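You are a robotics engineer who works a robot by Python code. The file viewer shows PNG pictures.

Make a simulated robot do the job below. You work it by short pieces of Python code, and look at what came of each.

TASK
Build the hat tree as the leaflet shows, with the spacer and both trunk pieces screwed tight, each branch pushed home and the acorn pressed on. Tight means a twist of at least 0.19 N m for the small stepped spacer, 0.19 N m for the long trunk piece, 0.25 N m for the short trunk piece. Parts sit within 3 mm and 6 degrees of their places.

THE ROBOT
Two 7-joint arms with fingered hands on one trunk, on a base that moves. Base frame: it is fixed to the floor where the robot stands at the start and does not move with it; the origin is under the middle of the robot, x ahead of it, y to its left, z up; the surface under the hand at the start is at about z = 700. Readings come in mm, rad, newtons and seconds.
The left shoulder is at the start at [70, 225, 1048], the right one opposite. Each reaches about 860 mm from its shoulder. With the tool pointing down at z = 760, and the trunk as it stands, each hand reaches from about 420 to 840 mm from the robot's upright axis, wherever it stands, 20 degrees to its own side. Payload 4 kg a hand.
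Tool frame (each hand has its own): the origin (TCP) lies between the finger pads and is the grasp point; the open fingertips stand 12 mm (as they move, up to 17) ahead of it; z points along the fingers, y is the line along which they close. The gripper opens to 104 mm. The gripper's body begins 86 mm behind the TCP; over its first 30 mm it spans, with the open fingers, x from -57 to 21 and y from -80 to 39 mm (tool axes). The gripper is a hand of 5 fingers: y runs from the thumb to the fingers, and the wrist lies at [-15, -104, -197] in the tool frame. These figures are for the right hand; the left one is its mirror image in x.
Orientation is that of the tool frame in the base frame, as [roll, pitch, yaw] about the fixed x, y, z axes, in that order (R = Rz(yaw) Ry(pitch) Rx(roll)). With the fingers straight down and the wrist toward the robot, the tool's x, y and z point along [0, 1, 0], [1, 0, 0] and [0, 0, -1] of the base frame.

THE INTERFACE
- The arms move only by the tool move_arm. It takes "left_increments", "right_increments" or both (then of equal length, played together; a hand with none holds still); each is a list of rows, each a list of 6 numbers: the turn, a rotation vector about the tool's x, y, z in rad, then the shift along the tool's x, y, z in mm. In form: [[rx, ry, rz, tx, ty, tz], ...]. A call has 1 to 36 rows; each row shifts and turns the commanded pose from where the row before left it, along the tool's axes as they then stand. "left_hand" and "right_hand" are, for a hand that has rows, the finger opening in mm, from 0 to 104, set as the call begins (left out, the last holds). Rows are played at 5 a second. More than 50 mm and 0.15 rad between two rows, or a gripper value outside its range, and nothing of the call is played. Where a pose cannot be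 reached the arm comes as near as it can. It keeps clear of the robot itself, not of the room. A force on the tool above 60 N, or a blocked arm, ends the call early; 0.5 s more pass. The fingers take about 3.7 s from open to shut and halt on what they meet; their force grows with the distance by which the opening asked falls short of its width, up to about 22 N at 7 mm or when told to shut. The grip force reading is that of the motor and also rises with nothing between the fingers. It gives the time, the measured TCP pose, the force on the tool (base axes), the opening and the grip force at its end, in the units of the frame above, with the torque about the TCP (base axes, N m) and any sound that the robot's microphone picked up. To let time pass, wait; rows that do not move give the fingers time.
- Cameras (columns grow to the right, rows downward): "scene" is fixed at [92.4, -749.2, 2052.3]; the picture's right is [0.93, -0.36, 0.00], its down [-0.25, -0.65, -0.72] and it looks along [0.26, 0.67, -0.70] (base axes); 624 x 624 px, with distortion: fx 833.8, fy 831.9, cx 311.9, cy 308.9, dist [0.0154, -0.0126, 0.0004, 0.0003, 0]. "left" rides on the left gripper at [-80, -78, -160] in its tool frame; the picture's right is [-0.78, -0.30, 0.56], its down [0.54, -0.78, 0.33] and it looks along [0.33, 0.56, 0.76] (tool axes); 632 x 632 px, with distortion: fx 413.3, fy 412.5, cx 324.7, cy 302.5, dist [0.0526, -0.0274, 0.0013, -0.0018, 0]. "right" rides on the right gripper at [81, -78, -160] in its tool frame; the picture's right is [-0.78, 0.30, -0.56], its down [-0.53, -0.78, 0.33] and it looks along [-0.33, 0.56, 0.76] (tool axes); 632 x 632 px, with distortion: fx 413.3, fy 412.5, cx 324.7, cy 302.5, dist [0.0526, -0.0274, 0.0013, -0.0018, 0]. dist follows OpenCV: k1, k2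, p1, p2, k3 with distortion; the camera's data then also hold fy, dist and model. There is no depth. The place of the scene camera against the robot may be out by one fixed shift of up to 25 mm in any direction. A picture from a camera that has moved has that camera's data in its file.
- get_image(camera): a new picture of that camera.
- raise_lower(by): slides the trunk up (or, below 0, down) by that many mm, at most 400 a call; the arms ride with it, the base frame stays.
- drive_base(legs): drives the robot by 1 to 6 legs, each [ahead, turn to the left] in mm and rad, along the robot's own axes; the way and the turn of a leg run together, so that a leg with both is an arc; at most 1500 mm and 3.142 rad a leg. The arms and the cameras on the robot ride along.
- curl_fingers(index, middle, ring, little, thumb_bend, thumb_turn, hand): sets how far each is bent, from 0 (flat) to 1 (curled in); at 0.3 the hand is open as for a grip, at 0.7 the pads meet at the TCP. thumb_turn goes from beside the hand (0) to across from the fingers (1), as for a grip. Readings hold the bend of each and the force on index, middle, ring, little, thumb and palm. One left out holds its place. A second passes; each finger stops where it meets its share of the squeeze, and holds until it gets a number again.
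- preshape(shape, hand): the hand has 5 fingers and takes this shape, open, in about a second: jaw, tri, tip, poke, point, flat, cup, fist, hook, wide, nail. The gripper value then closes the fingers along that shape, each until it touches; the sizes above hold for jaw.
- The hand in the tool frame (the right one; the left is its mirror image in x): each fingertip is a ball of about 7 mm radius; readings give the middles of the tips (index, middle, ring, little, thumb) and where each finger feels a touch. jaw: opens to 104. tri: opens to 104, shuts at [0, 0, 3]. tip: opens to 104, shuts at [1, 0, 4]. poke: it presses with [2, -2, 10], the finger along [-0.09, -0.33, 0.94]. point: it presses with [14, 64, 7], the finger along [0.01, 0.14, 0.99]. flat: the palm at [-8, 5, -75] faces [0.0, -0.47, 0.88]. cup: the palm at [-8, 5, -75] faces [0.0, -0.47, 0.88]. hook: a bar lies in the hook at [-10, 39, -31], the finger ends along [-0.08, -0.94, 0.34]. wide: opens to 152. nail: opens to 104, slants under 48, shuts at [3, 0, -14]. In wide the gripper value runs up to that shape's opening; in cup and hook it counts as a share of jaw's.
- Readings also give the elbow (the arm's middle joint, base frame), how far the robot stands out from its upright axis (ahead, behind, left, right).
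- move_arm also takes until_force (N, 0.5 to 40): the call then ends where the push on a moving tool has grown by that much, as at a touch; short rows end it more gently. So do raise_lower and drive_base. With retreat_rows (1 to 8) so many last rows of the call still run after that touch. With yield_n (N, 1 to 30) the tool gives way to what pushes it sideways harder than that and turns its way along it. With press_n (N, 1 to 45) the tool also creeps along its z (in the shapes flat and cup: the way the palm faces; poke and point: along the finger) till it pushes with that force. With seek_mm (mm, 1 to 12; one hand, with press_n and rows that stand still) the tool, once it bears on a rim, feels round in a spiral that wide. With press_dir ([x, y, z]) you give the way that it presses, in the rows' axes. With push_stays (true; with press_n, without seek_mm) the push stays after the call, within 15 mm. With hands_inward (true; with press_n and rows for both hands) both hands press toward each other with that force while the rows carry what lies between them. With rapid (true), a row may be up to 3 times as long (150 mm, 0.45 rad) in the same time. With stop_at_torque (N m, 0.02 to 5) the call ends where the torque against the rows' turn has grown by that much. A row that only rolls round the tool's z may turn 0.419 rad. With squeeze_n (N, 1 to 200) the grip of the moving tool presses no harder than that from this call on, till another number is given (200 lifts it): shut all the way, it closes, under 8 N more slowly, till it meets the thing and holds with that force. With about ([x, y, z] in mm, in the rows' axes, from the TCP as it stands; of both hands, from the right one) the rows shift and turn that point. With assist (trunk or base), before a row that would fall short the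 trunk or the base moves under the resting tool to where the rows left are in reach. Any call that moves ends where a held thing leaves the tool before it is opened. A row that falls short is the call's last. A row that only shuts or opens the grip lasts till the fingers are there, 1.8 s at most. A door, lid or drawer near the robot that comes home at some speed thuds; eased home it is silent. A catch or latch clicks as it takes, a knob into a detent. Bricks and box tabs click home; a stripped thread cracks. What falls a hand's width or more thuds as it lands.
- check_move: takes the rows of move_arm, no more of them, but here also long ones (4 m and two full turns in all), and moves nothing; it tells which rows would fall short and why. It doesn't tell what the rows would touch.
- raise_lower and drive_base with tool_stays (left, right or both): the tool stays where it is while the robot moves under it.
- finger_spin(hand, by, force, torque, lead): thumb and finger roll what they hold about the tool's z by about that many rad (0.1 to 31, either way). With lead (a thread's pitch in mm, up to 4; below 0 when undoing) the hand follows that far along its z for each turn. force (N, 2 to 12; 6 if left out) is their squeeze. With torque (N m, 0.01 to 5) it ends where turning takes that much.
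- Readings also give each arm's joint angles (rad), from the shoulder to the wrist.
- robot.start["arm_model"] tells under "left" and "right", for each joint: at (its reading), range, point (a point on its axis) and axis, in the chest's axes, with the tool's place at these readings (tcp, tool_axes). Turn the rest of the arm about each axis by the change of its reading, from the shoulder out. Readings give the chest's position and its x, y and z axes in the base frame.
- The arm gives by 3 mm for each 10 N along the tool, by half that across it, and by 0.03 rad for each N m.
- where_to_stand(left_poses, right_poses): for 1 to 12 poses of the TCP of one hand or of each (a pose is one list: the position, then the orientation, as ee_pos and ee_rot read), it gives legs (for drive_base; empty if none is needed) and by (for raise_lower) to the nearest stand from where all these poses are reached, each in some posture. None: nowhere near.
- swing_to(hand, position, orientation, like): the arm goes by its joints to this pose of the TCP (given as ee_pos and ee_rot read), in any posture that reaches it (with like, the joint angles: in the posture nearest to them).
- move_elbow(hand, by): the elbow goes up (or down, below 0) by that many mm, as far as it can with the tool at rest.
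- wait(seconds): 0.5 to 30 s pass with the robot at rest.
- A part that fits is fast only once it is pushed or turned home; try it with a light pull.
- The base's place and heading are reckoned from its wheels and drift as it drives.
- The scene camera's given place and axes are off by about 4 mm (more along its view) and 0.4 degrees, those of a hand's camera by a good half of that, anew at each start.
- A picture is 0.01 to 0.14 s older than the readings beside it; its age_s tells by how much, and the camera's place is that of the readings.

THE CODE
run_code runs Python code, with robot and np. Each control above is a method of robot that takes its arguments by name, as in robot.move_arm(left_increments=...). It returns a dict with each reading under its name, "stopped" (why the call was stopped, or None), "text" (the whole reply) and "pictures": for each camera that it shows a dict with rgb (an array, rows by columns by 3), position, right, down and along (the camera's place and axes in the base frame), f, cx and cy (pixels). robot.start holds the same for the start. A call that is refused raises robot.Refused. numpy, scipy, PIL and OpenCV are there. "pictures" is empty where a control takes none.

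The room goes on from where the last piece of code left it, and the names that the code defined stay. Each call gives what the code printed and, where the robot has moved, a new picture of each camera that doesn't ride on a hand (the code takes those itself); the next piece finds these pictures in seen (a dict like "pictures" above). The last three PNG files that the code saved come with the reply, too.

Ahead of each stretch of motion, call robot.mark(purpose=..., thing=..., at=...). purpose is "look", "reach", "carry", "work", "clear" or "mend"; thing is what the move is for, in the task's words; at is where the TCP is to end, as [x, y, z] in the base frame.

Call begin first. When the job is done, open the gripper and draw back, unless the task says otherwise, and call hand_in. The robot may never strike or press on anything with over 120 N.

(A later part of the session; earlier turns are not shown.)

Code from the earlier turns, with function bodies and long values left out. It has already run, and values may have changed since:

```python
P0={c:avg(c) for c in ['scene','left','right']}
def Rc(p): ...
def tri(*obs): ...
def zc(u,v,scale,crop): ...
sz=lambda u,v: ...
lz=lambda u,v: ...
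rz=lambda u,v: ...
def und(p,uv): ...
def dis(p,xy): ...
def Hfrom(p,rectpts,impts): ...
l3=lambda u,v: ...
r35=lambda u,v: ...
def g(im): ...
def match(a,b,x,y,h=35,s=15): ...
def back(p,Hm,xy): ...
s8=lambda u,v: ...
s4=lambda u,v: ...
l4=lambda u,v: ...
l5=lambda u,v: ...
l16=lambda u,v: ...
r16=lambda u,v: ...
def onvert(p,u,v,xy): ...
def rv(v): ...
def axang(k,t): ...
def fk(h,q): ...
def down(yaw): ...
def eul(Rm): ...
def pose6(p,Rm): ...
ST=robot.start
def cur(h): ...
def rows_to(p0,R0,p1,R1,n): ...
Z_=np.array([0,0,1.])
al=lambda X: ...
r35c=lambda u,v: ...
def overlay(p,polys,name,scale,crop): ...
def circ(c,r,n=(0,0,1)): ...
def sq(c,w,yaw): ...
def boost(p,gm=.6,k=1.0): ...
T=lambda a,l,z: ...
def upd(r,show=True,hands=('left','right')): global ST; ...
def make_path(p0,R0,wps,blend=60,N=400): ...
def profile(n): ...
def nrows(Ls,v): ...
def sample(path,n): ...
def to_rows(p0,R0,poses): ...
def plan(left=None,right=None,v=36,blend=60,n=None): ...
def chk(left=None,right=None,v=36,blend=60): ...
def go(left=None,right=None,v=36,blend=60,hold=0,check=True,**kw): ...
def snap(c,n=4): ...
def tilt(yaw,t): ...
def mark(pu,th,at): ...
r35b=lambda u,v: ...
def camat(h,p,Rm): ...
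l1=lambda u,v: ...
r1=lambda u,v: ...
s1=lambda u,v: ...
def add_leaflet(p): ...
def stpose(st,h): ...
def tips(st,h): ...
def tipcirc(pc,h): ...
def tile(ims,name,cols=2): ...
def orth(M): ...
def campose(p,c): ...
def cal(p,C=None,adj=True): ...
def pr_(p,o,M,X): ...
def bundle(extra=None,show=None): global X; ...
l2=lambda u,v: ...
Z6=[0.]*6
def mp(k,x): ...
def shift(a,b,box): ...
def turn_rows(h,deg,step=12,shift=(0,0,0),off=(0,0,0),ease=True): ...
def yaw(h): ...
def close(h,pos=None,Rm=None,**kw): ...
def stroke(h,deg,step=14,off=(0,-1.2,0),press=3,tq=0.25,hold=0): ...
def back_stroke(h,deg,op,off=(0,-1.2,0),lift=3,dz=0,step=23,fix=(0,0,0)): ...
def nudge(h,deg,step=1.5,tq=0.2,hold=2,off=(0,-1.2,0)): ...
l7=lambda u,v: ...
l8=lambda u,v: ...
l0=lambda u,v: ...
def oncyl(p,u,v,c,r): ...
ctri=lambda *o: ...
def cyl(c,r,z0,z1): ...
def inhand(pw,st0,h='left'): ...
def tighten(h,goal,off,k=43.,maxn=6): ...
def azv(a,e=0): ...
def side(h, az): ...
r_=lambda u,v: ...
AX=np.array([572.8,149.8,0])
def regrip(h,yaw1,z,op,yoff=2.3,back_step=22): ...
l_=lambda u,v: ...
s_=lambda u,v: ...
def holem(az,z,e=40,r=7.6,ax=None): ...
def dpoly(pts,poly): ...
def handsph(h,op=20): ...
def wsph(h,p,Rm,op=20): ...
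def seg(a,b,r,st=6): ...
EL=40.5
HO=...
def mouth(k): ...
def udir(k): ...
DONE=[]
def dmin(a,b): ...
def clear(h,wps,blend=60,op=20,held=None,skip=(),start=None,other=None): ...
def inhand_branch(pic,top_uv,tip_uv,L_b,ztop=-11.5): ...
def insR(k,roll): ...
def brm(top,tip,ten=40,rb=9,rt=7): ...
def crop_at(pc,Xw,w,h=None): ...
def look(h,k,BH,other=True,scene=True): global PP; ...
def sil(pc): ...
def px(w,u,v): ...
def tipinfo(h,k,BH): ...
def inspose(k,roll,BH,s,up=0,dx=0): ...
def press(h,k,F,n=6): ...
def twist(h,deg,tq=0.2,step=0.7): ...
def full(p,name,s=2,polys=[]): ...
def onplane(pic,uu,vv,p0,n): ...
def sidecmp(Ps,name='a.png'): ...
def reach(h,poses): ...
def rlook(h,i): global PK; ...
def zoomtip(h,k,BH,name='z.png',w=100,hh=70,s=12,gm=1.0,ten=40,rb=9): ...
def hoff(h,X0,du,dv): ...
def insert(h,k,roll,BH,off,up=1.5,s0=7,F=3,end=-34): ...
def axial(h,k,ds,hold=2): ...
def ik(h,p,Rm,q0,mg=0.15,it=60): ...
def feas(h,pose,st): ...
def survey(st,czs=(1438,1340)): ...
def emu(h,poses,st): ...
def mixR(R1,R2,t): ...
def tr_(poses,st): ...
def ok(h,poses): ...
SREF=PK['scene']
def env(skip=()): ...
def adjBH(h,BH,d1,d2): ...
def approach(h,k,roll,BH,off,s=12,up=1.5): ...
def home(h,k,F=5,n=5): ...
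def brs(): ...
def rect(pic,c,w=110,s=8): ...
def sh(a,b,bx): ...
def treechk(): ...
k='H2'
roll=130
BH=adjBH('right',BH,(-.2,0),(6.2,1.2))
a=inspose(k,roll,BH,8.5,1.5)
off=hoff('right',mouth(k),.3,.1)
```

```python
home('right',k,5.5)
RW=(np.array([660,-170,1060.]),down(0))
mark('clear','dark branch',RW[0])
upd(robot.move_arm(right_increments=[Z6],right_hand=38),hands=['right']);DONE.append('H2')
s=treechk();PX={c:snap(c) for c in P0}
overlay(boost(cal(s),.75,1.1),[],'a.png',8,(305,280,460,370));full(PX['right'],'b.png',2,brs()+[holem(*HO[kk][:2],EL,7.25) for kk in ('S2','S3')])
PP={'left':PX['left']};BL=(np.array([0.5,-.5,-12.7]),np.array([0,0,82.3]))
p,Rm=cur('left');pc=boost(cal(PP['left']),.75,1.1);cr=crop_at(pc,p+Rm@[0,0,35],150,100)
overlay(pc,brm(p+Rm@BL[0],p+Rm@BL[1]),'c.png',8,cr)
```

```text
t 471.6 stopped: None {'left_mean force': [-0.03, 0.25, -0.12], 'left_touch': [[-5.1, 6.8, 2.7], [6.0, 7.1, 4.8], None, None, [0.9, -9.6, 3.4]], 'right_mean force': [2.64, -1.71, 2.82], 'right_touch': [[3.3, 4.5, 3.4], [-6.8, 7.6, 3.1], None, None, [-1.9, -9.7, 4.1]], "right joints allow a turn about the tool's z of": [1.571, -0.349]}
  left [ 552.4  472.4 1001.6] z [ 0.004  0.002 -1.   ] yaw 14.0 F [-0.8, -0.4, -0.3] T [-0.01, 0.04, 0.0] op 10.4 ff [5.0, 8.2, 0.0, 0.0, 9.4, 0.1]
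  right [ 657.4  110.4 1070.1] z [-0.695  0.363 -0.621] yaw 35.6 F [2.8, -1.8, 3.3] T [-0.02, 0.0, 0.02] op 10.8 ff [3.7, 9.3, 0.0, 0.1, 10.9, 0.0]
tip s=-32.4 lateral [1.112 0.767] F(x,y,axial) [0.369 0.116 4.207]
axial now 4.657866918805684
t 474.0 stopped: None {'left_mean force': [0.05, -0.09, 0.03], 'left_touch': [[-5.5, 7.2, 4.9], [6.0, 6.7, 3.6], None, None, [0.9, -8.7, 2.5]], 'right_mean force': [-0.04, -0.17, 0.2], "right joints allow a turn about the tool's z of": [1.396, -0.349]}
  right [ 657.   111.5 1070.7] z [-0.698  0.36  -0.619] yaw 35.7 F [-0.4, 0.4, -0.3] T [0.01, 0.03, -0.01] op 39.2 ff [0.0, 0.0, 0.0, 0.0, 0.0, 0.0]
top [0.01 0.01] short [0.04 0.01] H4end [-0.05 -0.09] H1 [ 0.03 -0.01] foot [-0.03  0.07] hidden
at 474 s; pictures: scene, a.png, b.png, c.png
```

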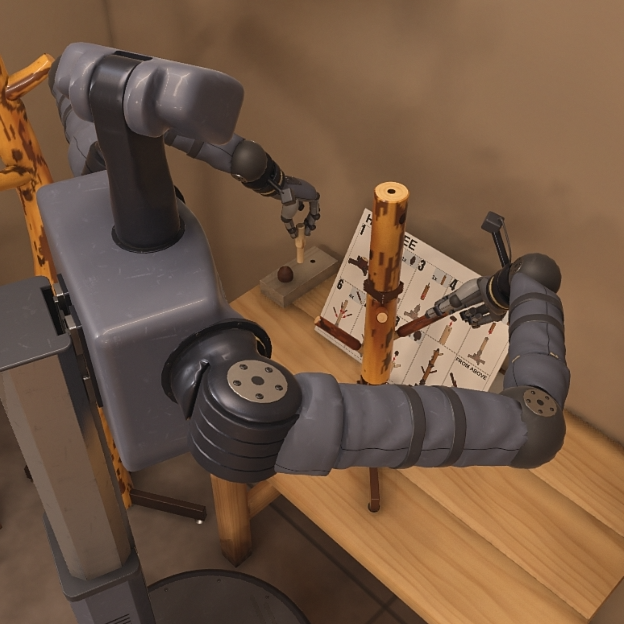

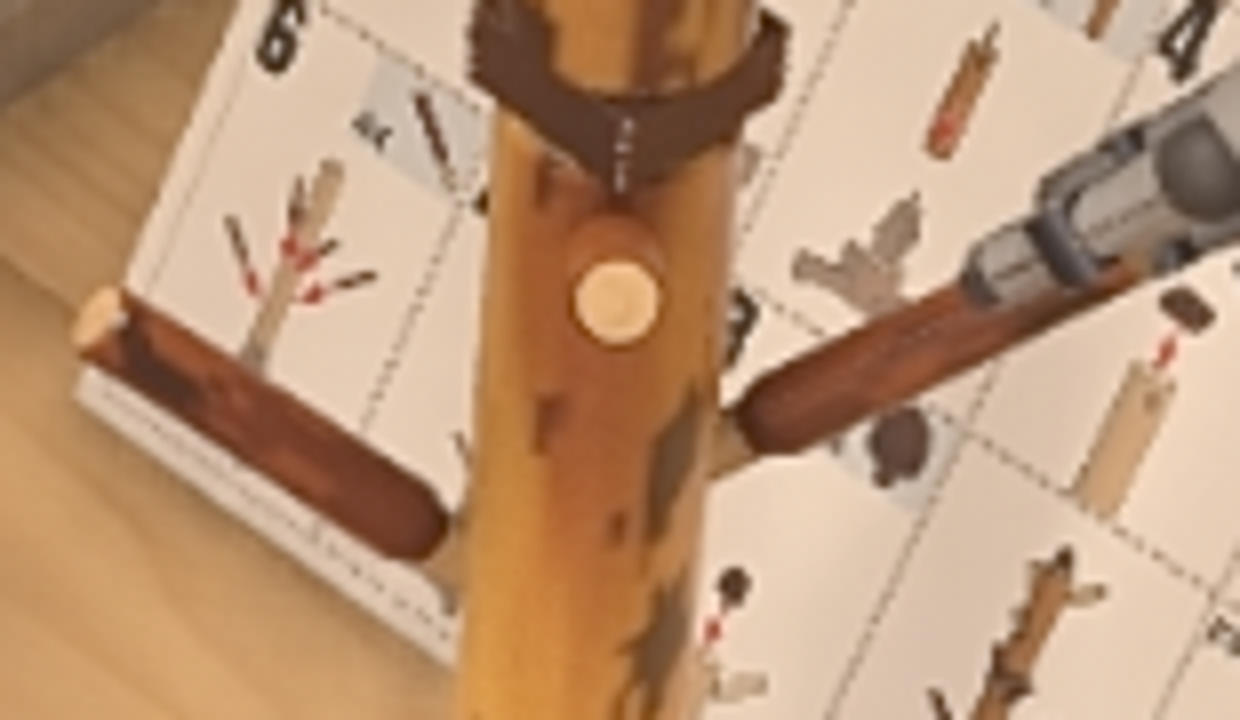

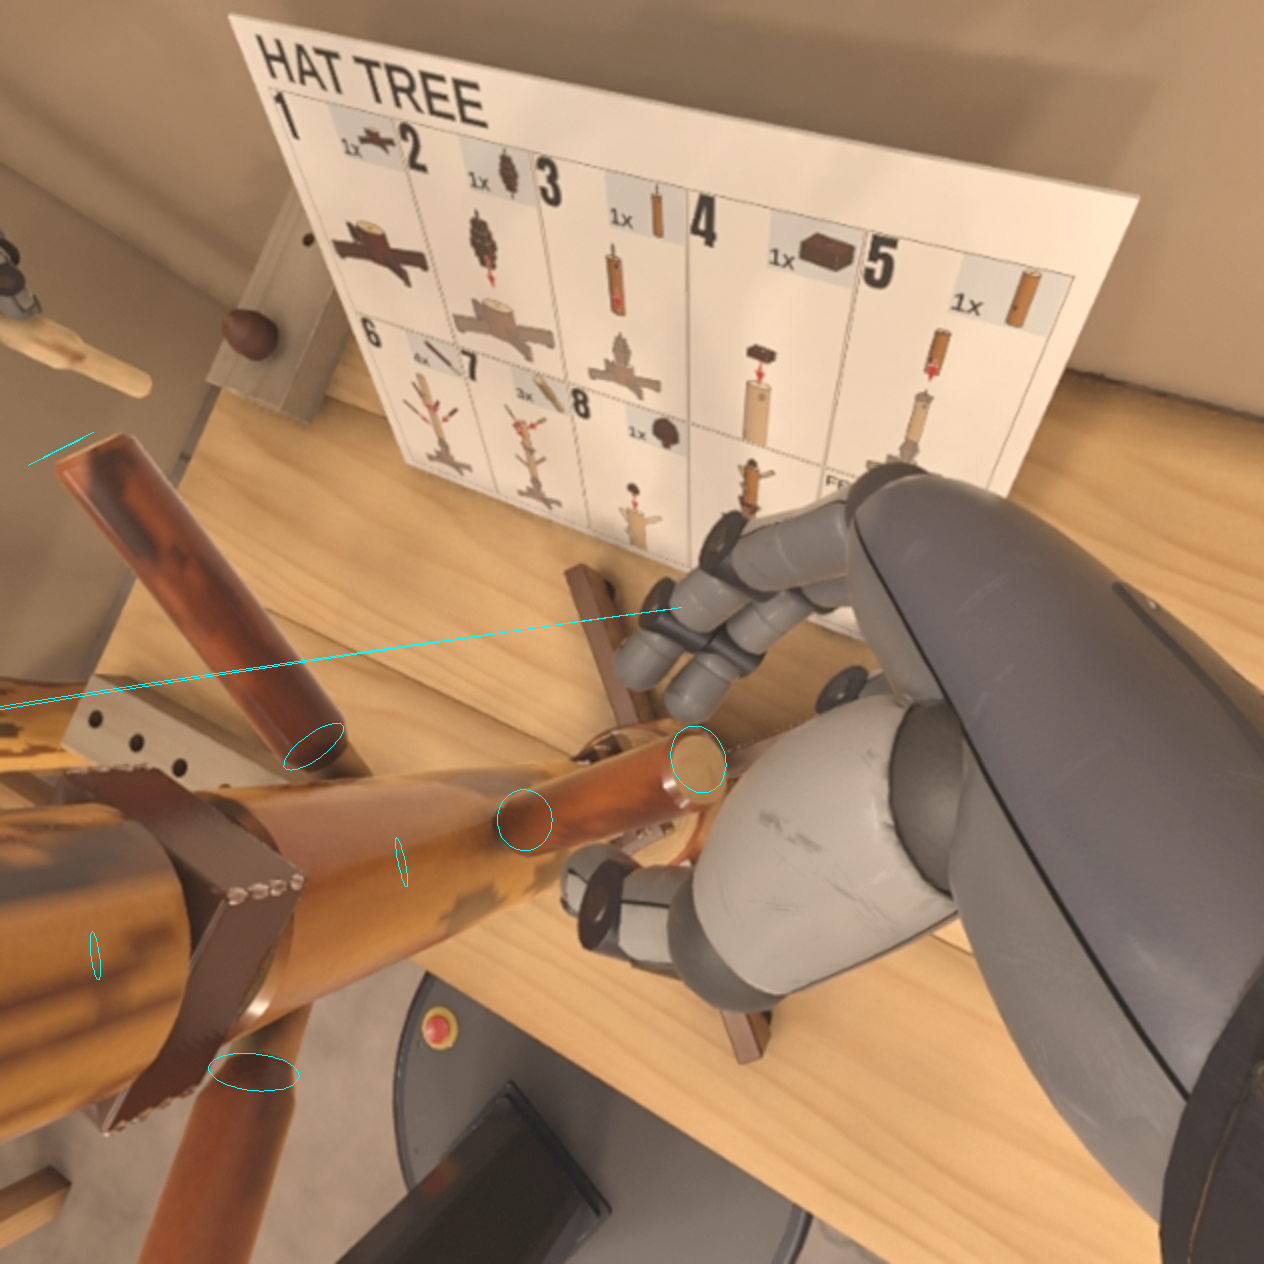

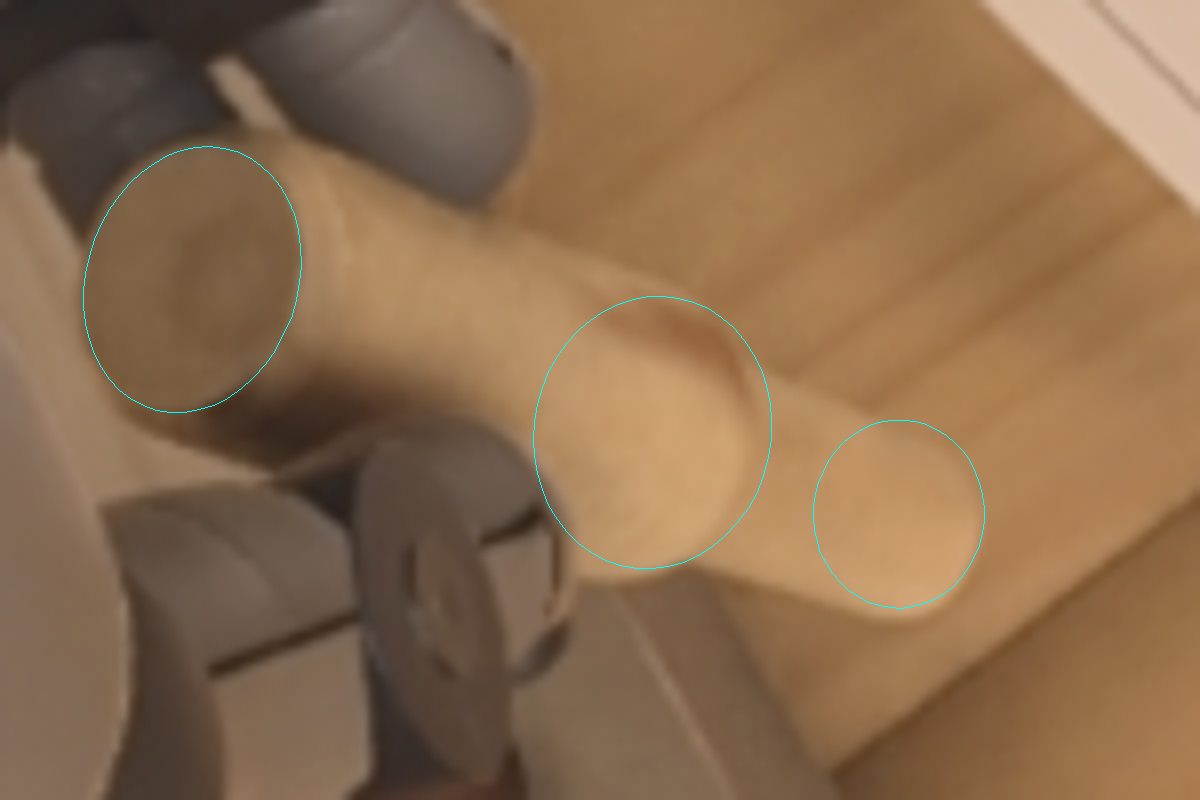

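```python
pr,Rr=cur('right');wr=[(pr+udir('H2')*55,Rr),RW]
k='S2';u=udir(k);roll=-100;BH=adjBH('left',BL,(0,0),(-.1,1.2));p,Rm=cur('left')
a=inspose(k,roll,BH,30)
wl=[(np.array([620,410,1220.]),mixR(Rm,a[1],.5)),inspose(k,roll,BH,55,0,-10),a]
clear('right',wr,25,op=39);clear('left',wl,[80,12],held=BH)
mark('carry','light branch',inspose(k,roll,BH,-30)[0])
def go2(left,bl,right,br,v=30,**kw):
    pl=make_path(*cur('left'),left,bl);pr_=make_path(*cur('right'),right,br);n=min(36,max(nrows(pl[0][-1],v),nrows(pr_[0][-1],v)))
    a={'left_increments':to_rows(*cur('left'),sample(pl,n)),'right_increments':to_rows(*cur('right'),sample(pr_,n))}
    t=robot.check_move(**a)['text'];print(n,t.split('\n')[0][:300])
    if 'every row is in reach' not in t: raise RuntimeError('unreachable')
    return upd(robot.move_arm(**a,**kw))
go2(wl,[80,12],wr,25,v=28)
print(ST['left_joint angles'],ST['left_elbow'])
look('left',k,BH,False,True);zoomtip('left',k,BH)
```

```text
clearance {'trunk': 48, 'collar': 52, 'H4': 64, 'H2': 10}
clearance {'B-trunk': 19, 'B-rim': 43}
20 every row is in reach
t 478.5 stopped: None {'left_touch': [[-4.4, 7.3, 4.4], [7.4, 6.7, 4.7], None, None, [1.5, -9.0, 2.7]], "left joints allow a turn about the tool's z of": [1.396, -2.269], "right joints allow a turn about the tool's z of": [5.236, -0.873]}
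  left [ 649.2  231.9 1308. ] z [-0.513 -0.561 -0.649] yaw -35.8 F [0.4, 0.3, 0.8] T [-0.04, 0.0, 0.0] op 10.2 ff [4.3, 7.8, 0.1, 0.0, 9.4, 0.0]
  right [ 658.6 -172.6 1056.3] z [ 0.002  0.003 -1.   ] yaw -0.3 F [-0.2, -0.4, 0.0] T [-0.02, -0.02, -0.01] op 39.2 ff [0.0, 0.0, 0.1, 0.0, 0.1, 0.0]
[1.482, 0.956, -1.21, 1.433, 2.286, -1.379, 0.155] [387.5, 507.7, 1355.5]
tip s=30.6 lateral [ 0.159 -0.68 ] dir [0.001 0.002]
at 478 s; pictures: scene, h.png, o.png, z.png
```

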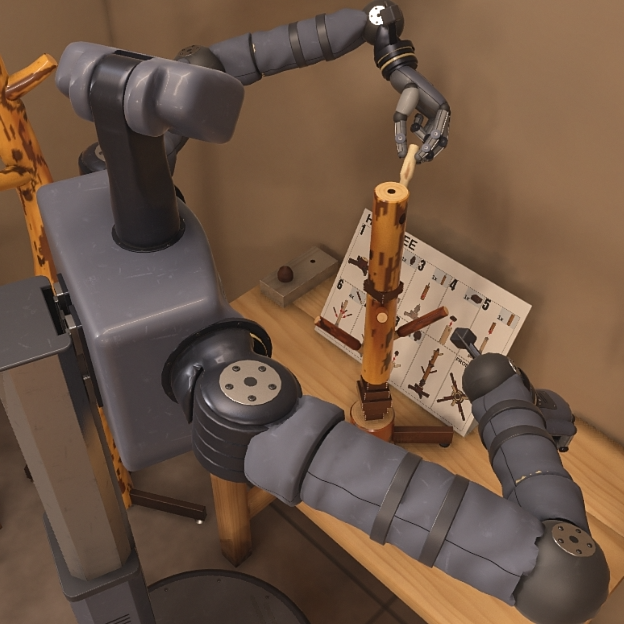

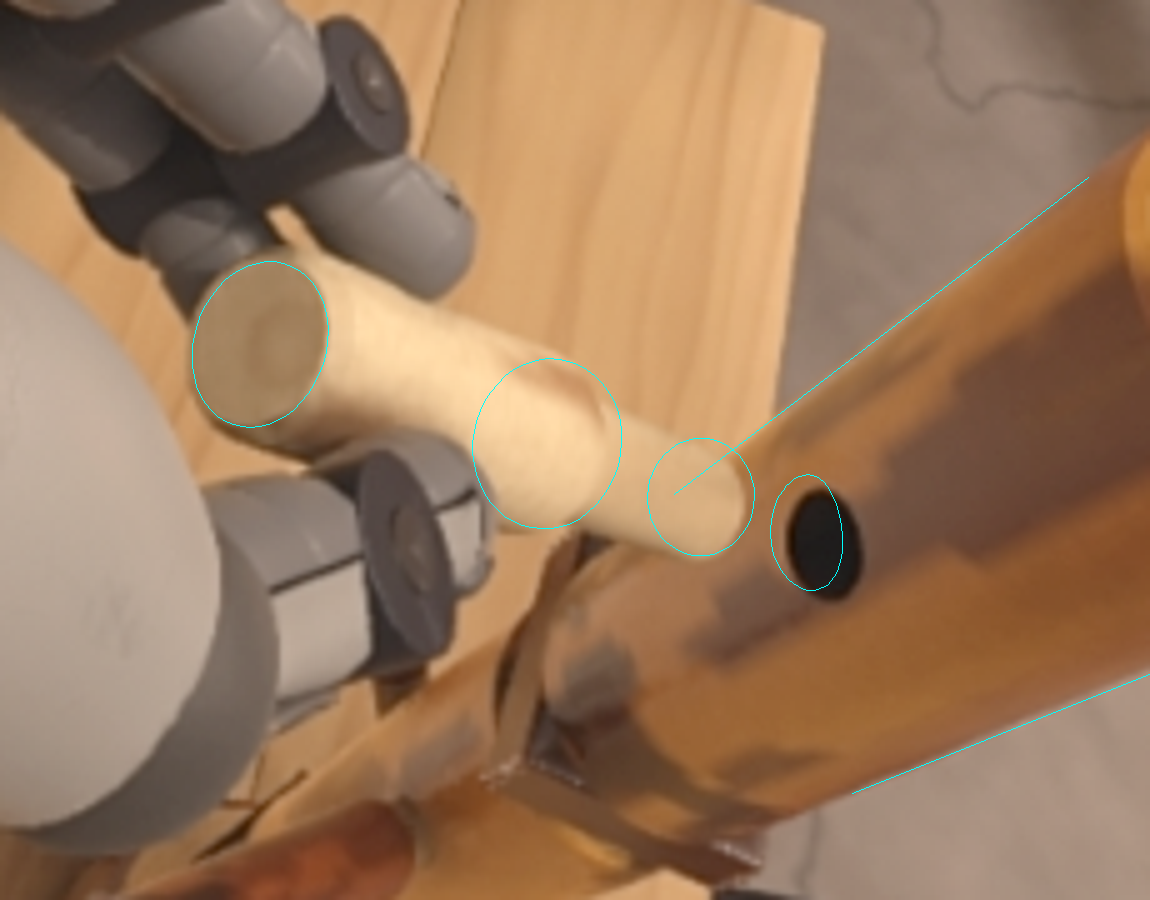

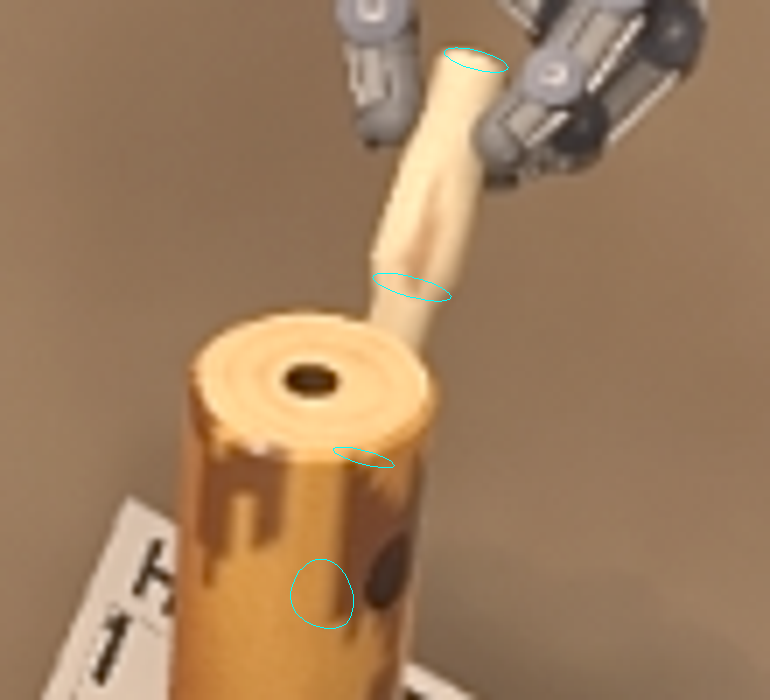

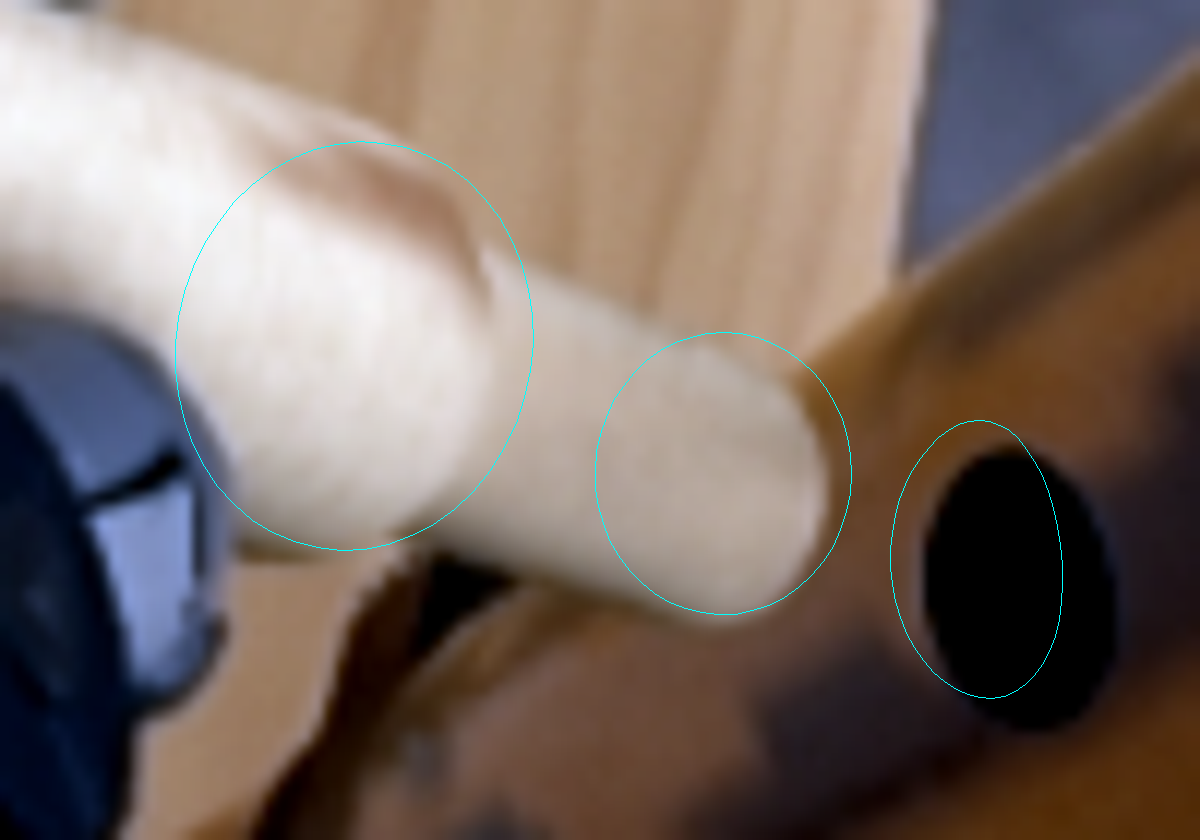

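```python
BH=adjBH('left',BH,(0,0),(-1.7,1.0));print(BH)
off=hoff('left',mouth(k),3.7,2.6);print(off,insR(k,0).T@off)
approach('left',k,roll,BH,off,11)
look('left',k,BH,False,False);zoomtip('left',k,BH)
```

```text
(array([  0.5,  -0.5, -12.7]), array([ 1.636, -0.662, 82.296]))
[-2.756  0.038  0.59 ] [-2.054  1.642  1.014]
7 rows: every row is in reach
t 480.3 stopped: None {'left_touch': [[-4.8, 6.0, 4.5], [7.9, 6.4, 4.1], None, None, [1.3, -8.9, 2.5]], "left joints allow a turn about the tool's z of": [1.396, -2.269]}
  left [ 635.6  220.2 1296.7] z [-0.522 -0.561 -0.643] yaw -36.4 F [-0.3, 0.2, 0.3] T [-0.02, -0.01, 0.01] op 10.1 ff [3.2, 6.7, 0.0, 0.0, 9.2, 0.1]
tip s=9.7 lateral [-2.712  1.786] dir [-0.008 -0.002]
at 480 s; pictures: scene, h.png, z.png
```

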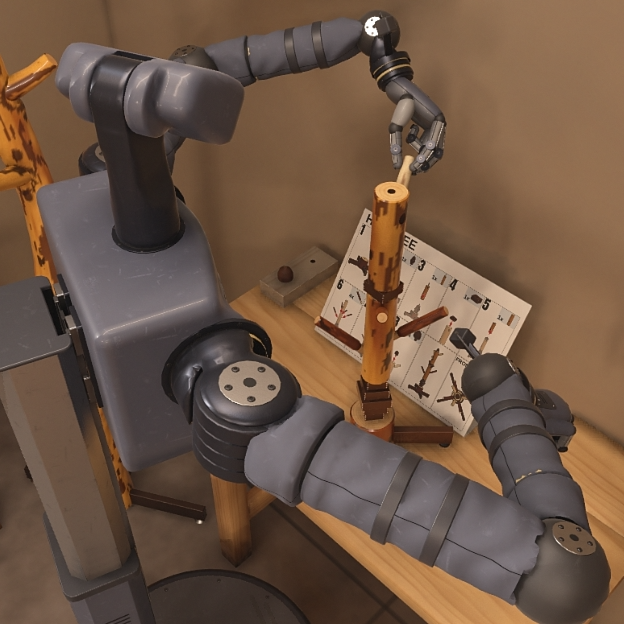

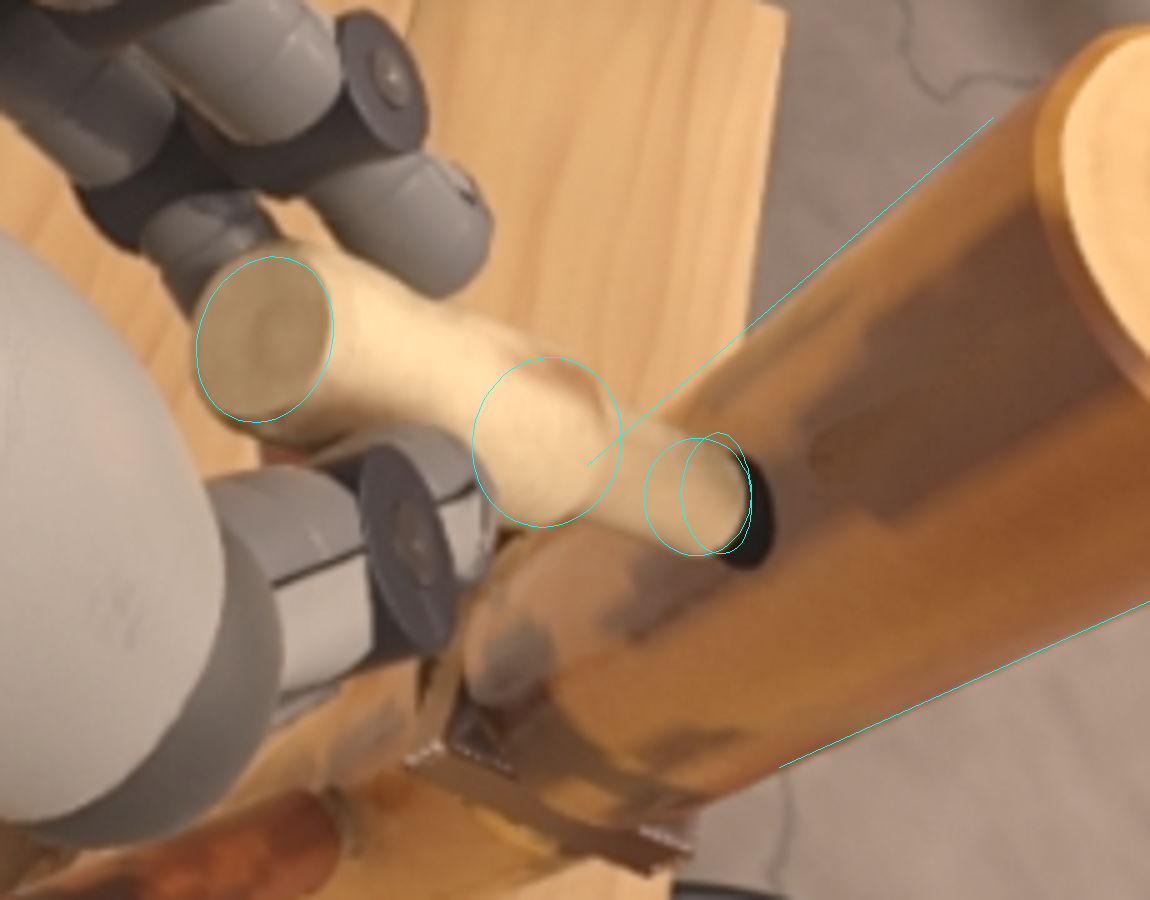

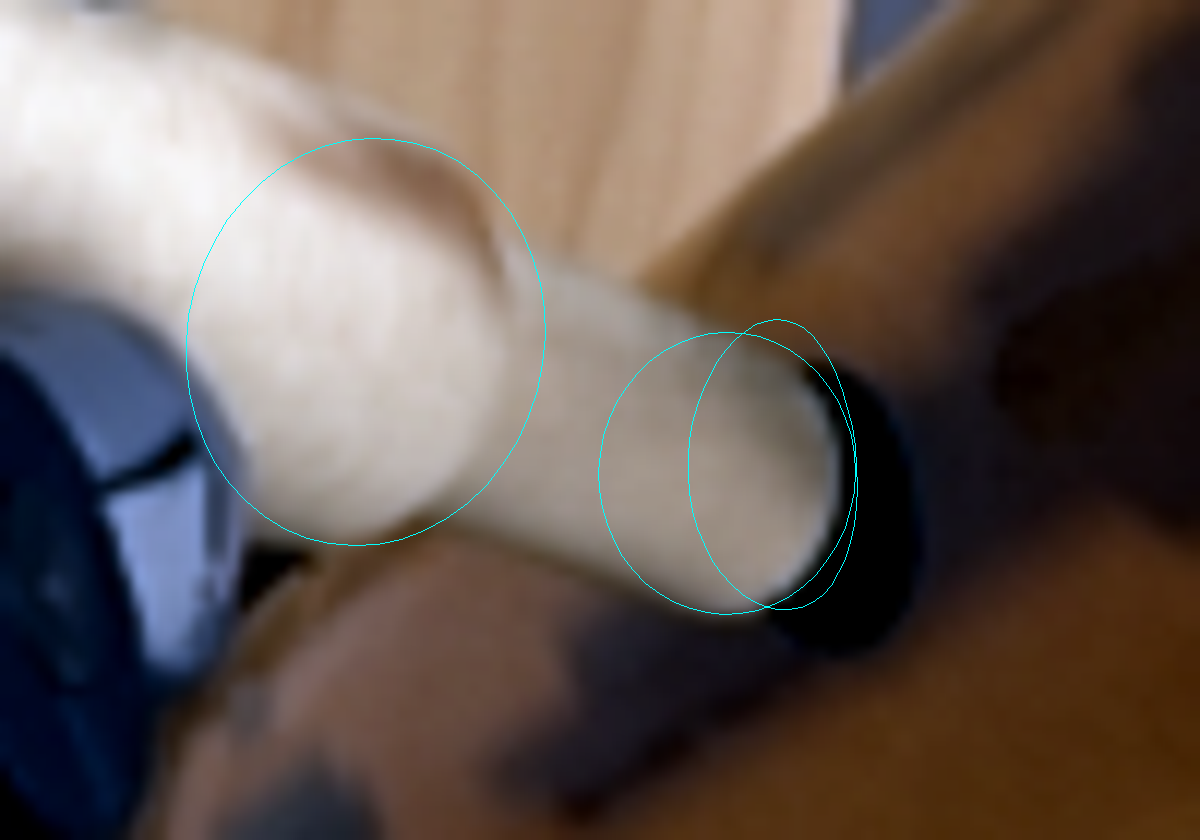

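```python
BH=adjBH('left',BH,(0,0),(-.6,0))
off=hoff('left',mouth(k),4.7,3.5);print(off,insR(k,0).T@off)
mark('work','light branch',inspose(k,roll,BH,-30)[0])
insert('left',k,roll,BH,off,up=1.0,s0=7,F=2.5,end=-33)
look('left',k,BH,False,True);s=treechk()
```

```text
[-3.484  0.089  0.589] [-2.625  1.937  1.36 ]
16 rows: every row is in reach
t 483.2 stopped: stopped in row 12 (left hand): the force on the tool changed by as much as was asked; the commanded pose now lies on the row's line, as far along as the tool got {'left_touch': [[-4.5, 6.1, 3.9], [7.0, 7.4, 5.5], None, None, [1.2, -8.7, 3.5]], "left joints allow a turn about the tool's z of": [1.571, -2.443], 'stopped in row 12 (left hand)': "the force on the tool changed by as much as was asked; the commanded pose now lies on the row's line, as far along as the tool got"}
  left [ 619.6  205.2 1279.3] z [-0.516 -0.572 -0.638] yaw -35.8 F [0.1, 0.5, -0.8] T [0.0, 0.0, 0.02] op 9.3 ff [4.4, 6.9, 0.1, 0.0, 9.3, 0.0]
tip s=-18.2 lateral [-3.244  2.884] F(x,y,axial) [-0.265 -0.891 -0.188]
tip s=-18.2 lateral [-3.244  2.884] dir [ 0.005 -0.   ]
top [0.29 0.13] short [0.13 0.09] H4end [0.03 0.01] H1 [ 0.04 -0.02] foot hidden hidden
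at 483 s; pictures: scene, h.png, o.png
```

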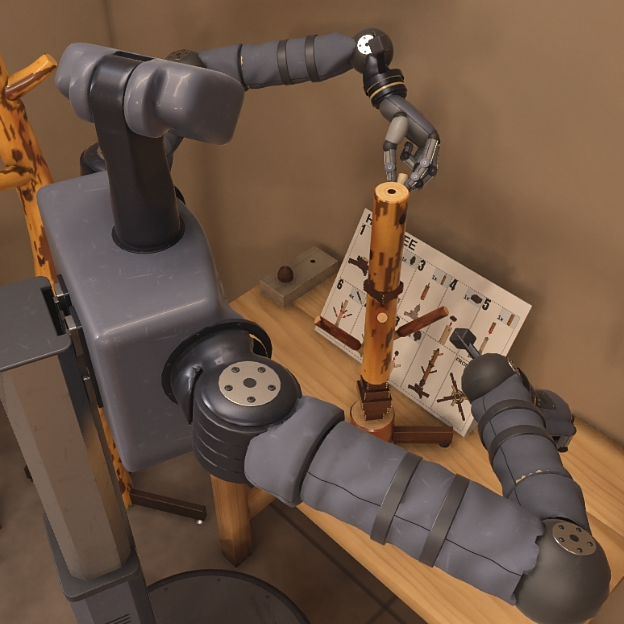

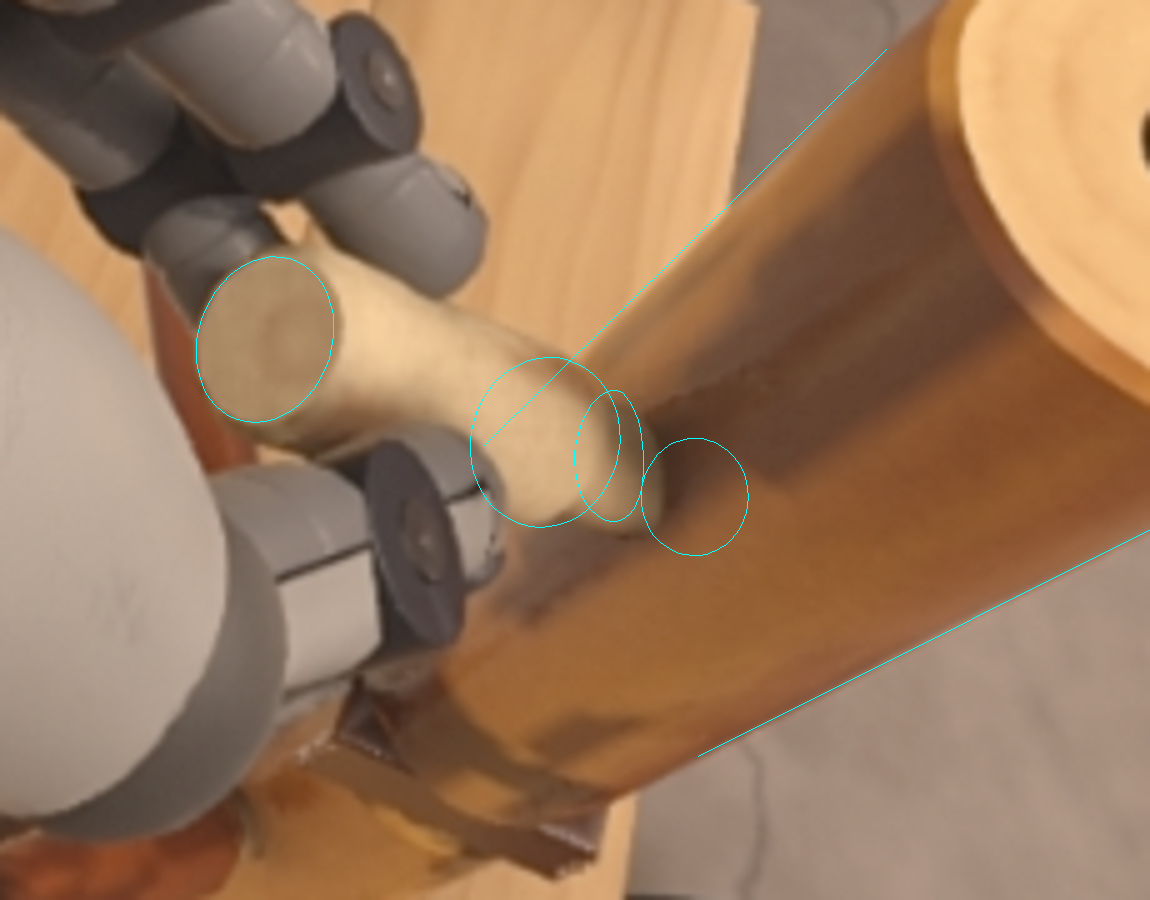

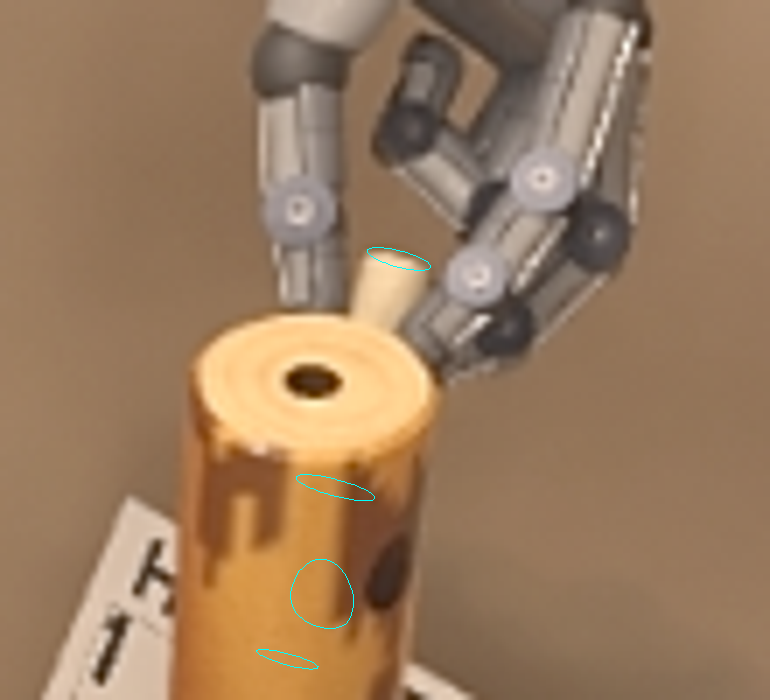

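```python
p,Rm=cur('left');dn=-insR(k,0)[:,1]*.8
upd(robot.move_arm(left_increments=to_rows(p,Rm,[(p-u*s_+dn*min(1,s_/6),Rm) for s_ in (2.5,5.5,8.5,11,13,14.5,16,17)]),until_force=3),hands=['left']);tipinfo('left',k,BH)
look('left',k,BH,False,False);s=treechk()
```

```text
t 484.4 stopped: stopped in row 3 (left hand): the force on the tool changed by as much as was asked; the commanded pose now lies on the row's line, as far along as the tool got {'left_touch': [[-5.2, 5.0, 2.9], [7.3, 6.7, 5.3], None, None, [1.3, -8.9, 2.7]], "left joints allow a turn about the tool's z of": [1.571, -2.443], 'stopped in row 3 (left hand)': "the force on the tool changed by as much as was asked; the commanded pose now lies on the row's line, as far along as the tool got"}
  left [ 618.3  203.1 1278.2] z [-0.516 -0.572 -0.638] yaw -35.8 F [-1.2, -0.9, -1.4] T [0.04, -0.04, 0.01] op 10.6 ff [3.9, 6.5, 0.0, 0.0, 9.6, 0.0]
tip s=-20.8 lateral [-2.779  3.623] F(x,y,axial) [-0.274 -0.107 -2.031]
tip s=-20.8 lateral [-2.779  3.623] dir [ 0.005 -0.   ]
top [0.39 0.05] short [0.2  0.05] H4end [ 0.07 -0.06] H1 [ 0.08 -0.09] foot hidden hidden
at 484 s; pictures: scene, h.png
```

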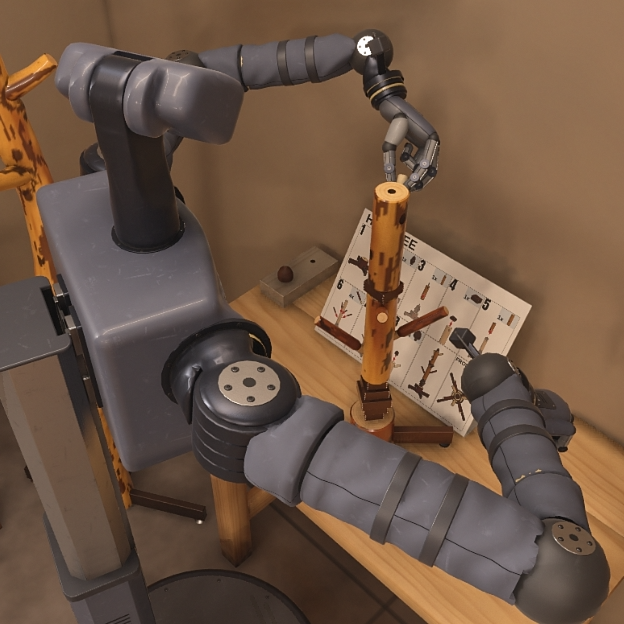

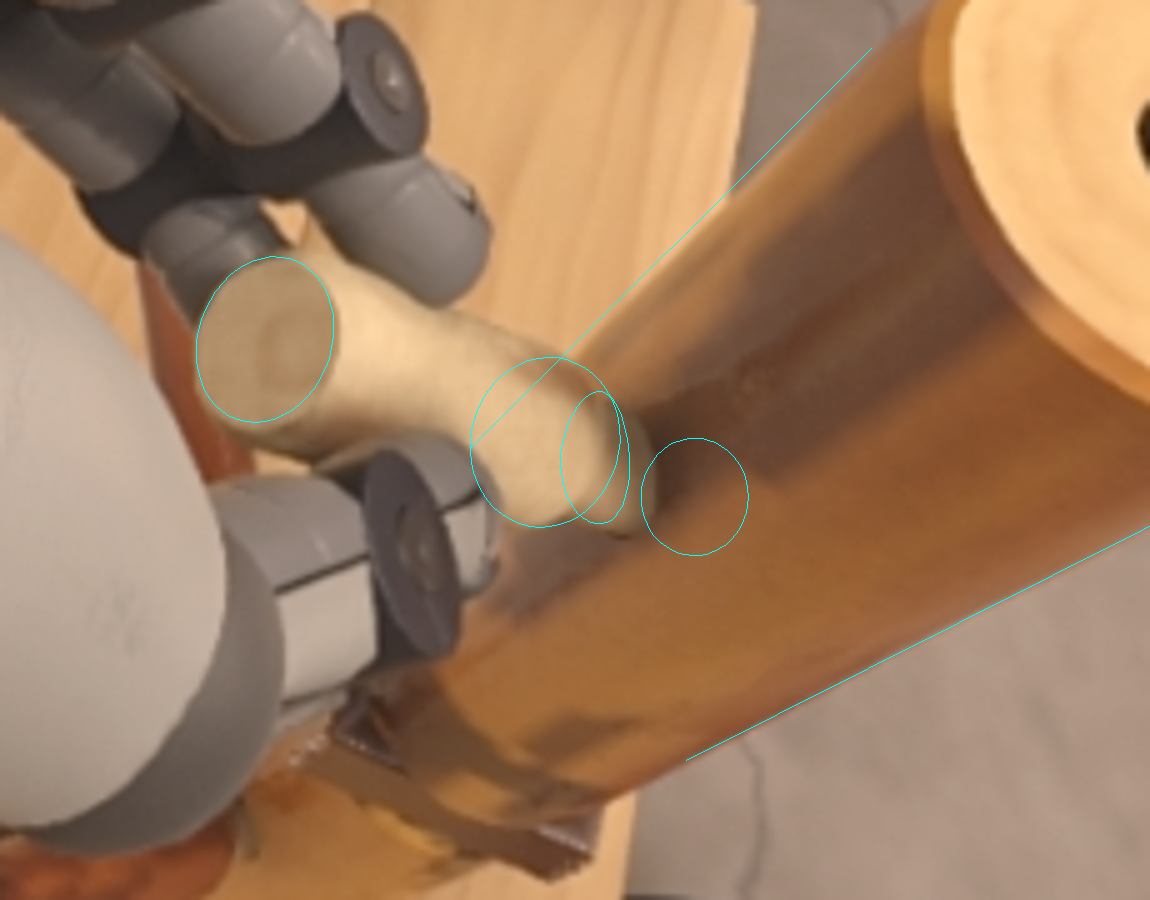

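```python
upd(robot.wait(seconds=1.0),hands=['left']);tipinfo('left',k,BH)
print(ST['left_fingertips'])
p,Rm=cur('left');print('TCP lateral',insR(k,0).T@(p+Rm@BH[0]-mouth(k)))
pc=boost(cal(PP['left']),.75,1.1)
print('top hole',onplane(PP['left'],*px('h',1170,128)[1:],Z_*1309,Z_))
full(PP['left'],'f.png',2,[circ(AX+Z_*1309,24),circ(AX+Z_*1309,5.5)]+brs())
tile([overlay(boost(cal(P),.75,1.1),[],None,10,(360,150,430,260)) for P in (SREF,s)],'a.png',2)
```

```text
t 485.4 stopped: None {'left_mean force': [-1.3, 0.06, -1.32], 'left_touch': [[-5.9, 4.8, 3.3], [6.5, 7.3, 4.9], None, None, [1.0, -8.9, 2.8]], 'right_mean force': [0.18, 0.43, -0.03]}
  left [ 618.2  203.1 1278. ] z [-0.516 -0.572 -0.638] yaw -35.8 F [-1.2, 0.0, -1.7] T [0.01, -0.05, -0.01] op 10.6 ff [4.0, 6.6, 0.0, 0.0, 9.6, 0.1]
tip s=-21.0 lateral [-2.853  3.514] F(x,y,axial) [-0.998 -0.461 -1.493]
[[-8.8, 8.7, 3.3], [8.8, 11.6, 4.3], [25.3, -5.6, -64.9], [36.9, -6.8, -70.1], [1.6, -15.6, 3.4]]
TCP lateral [ -3.336   3.548 -74.044]
top hole [ 574.149  144.526 1309.   ]
at 485 s; pictures: scene, f.png, a.png
```

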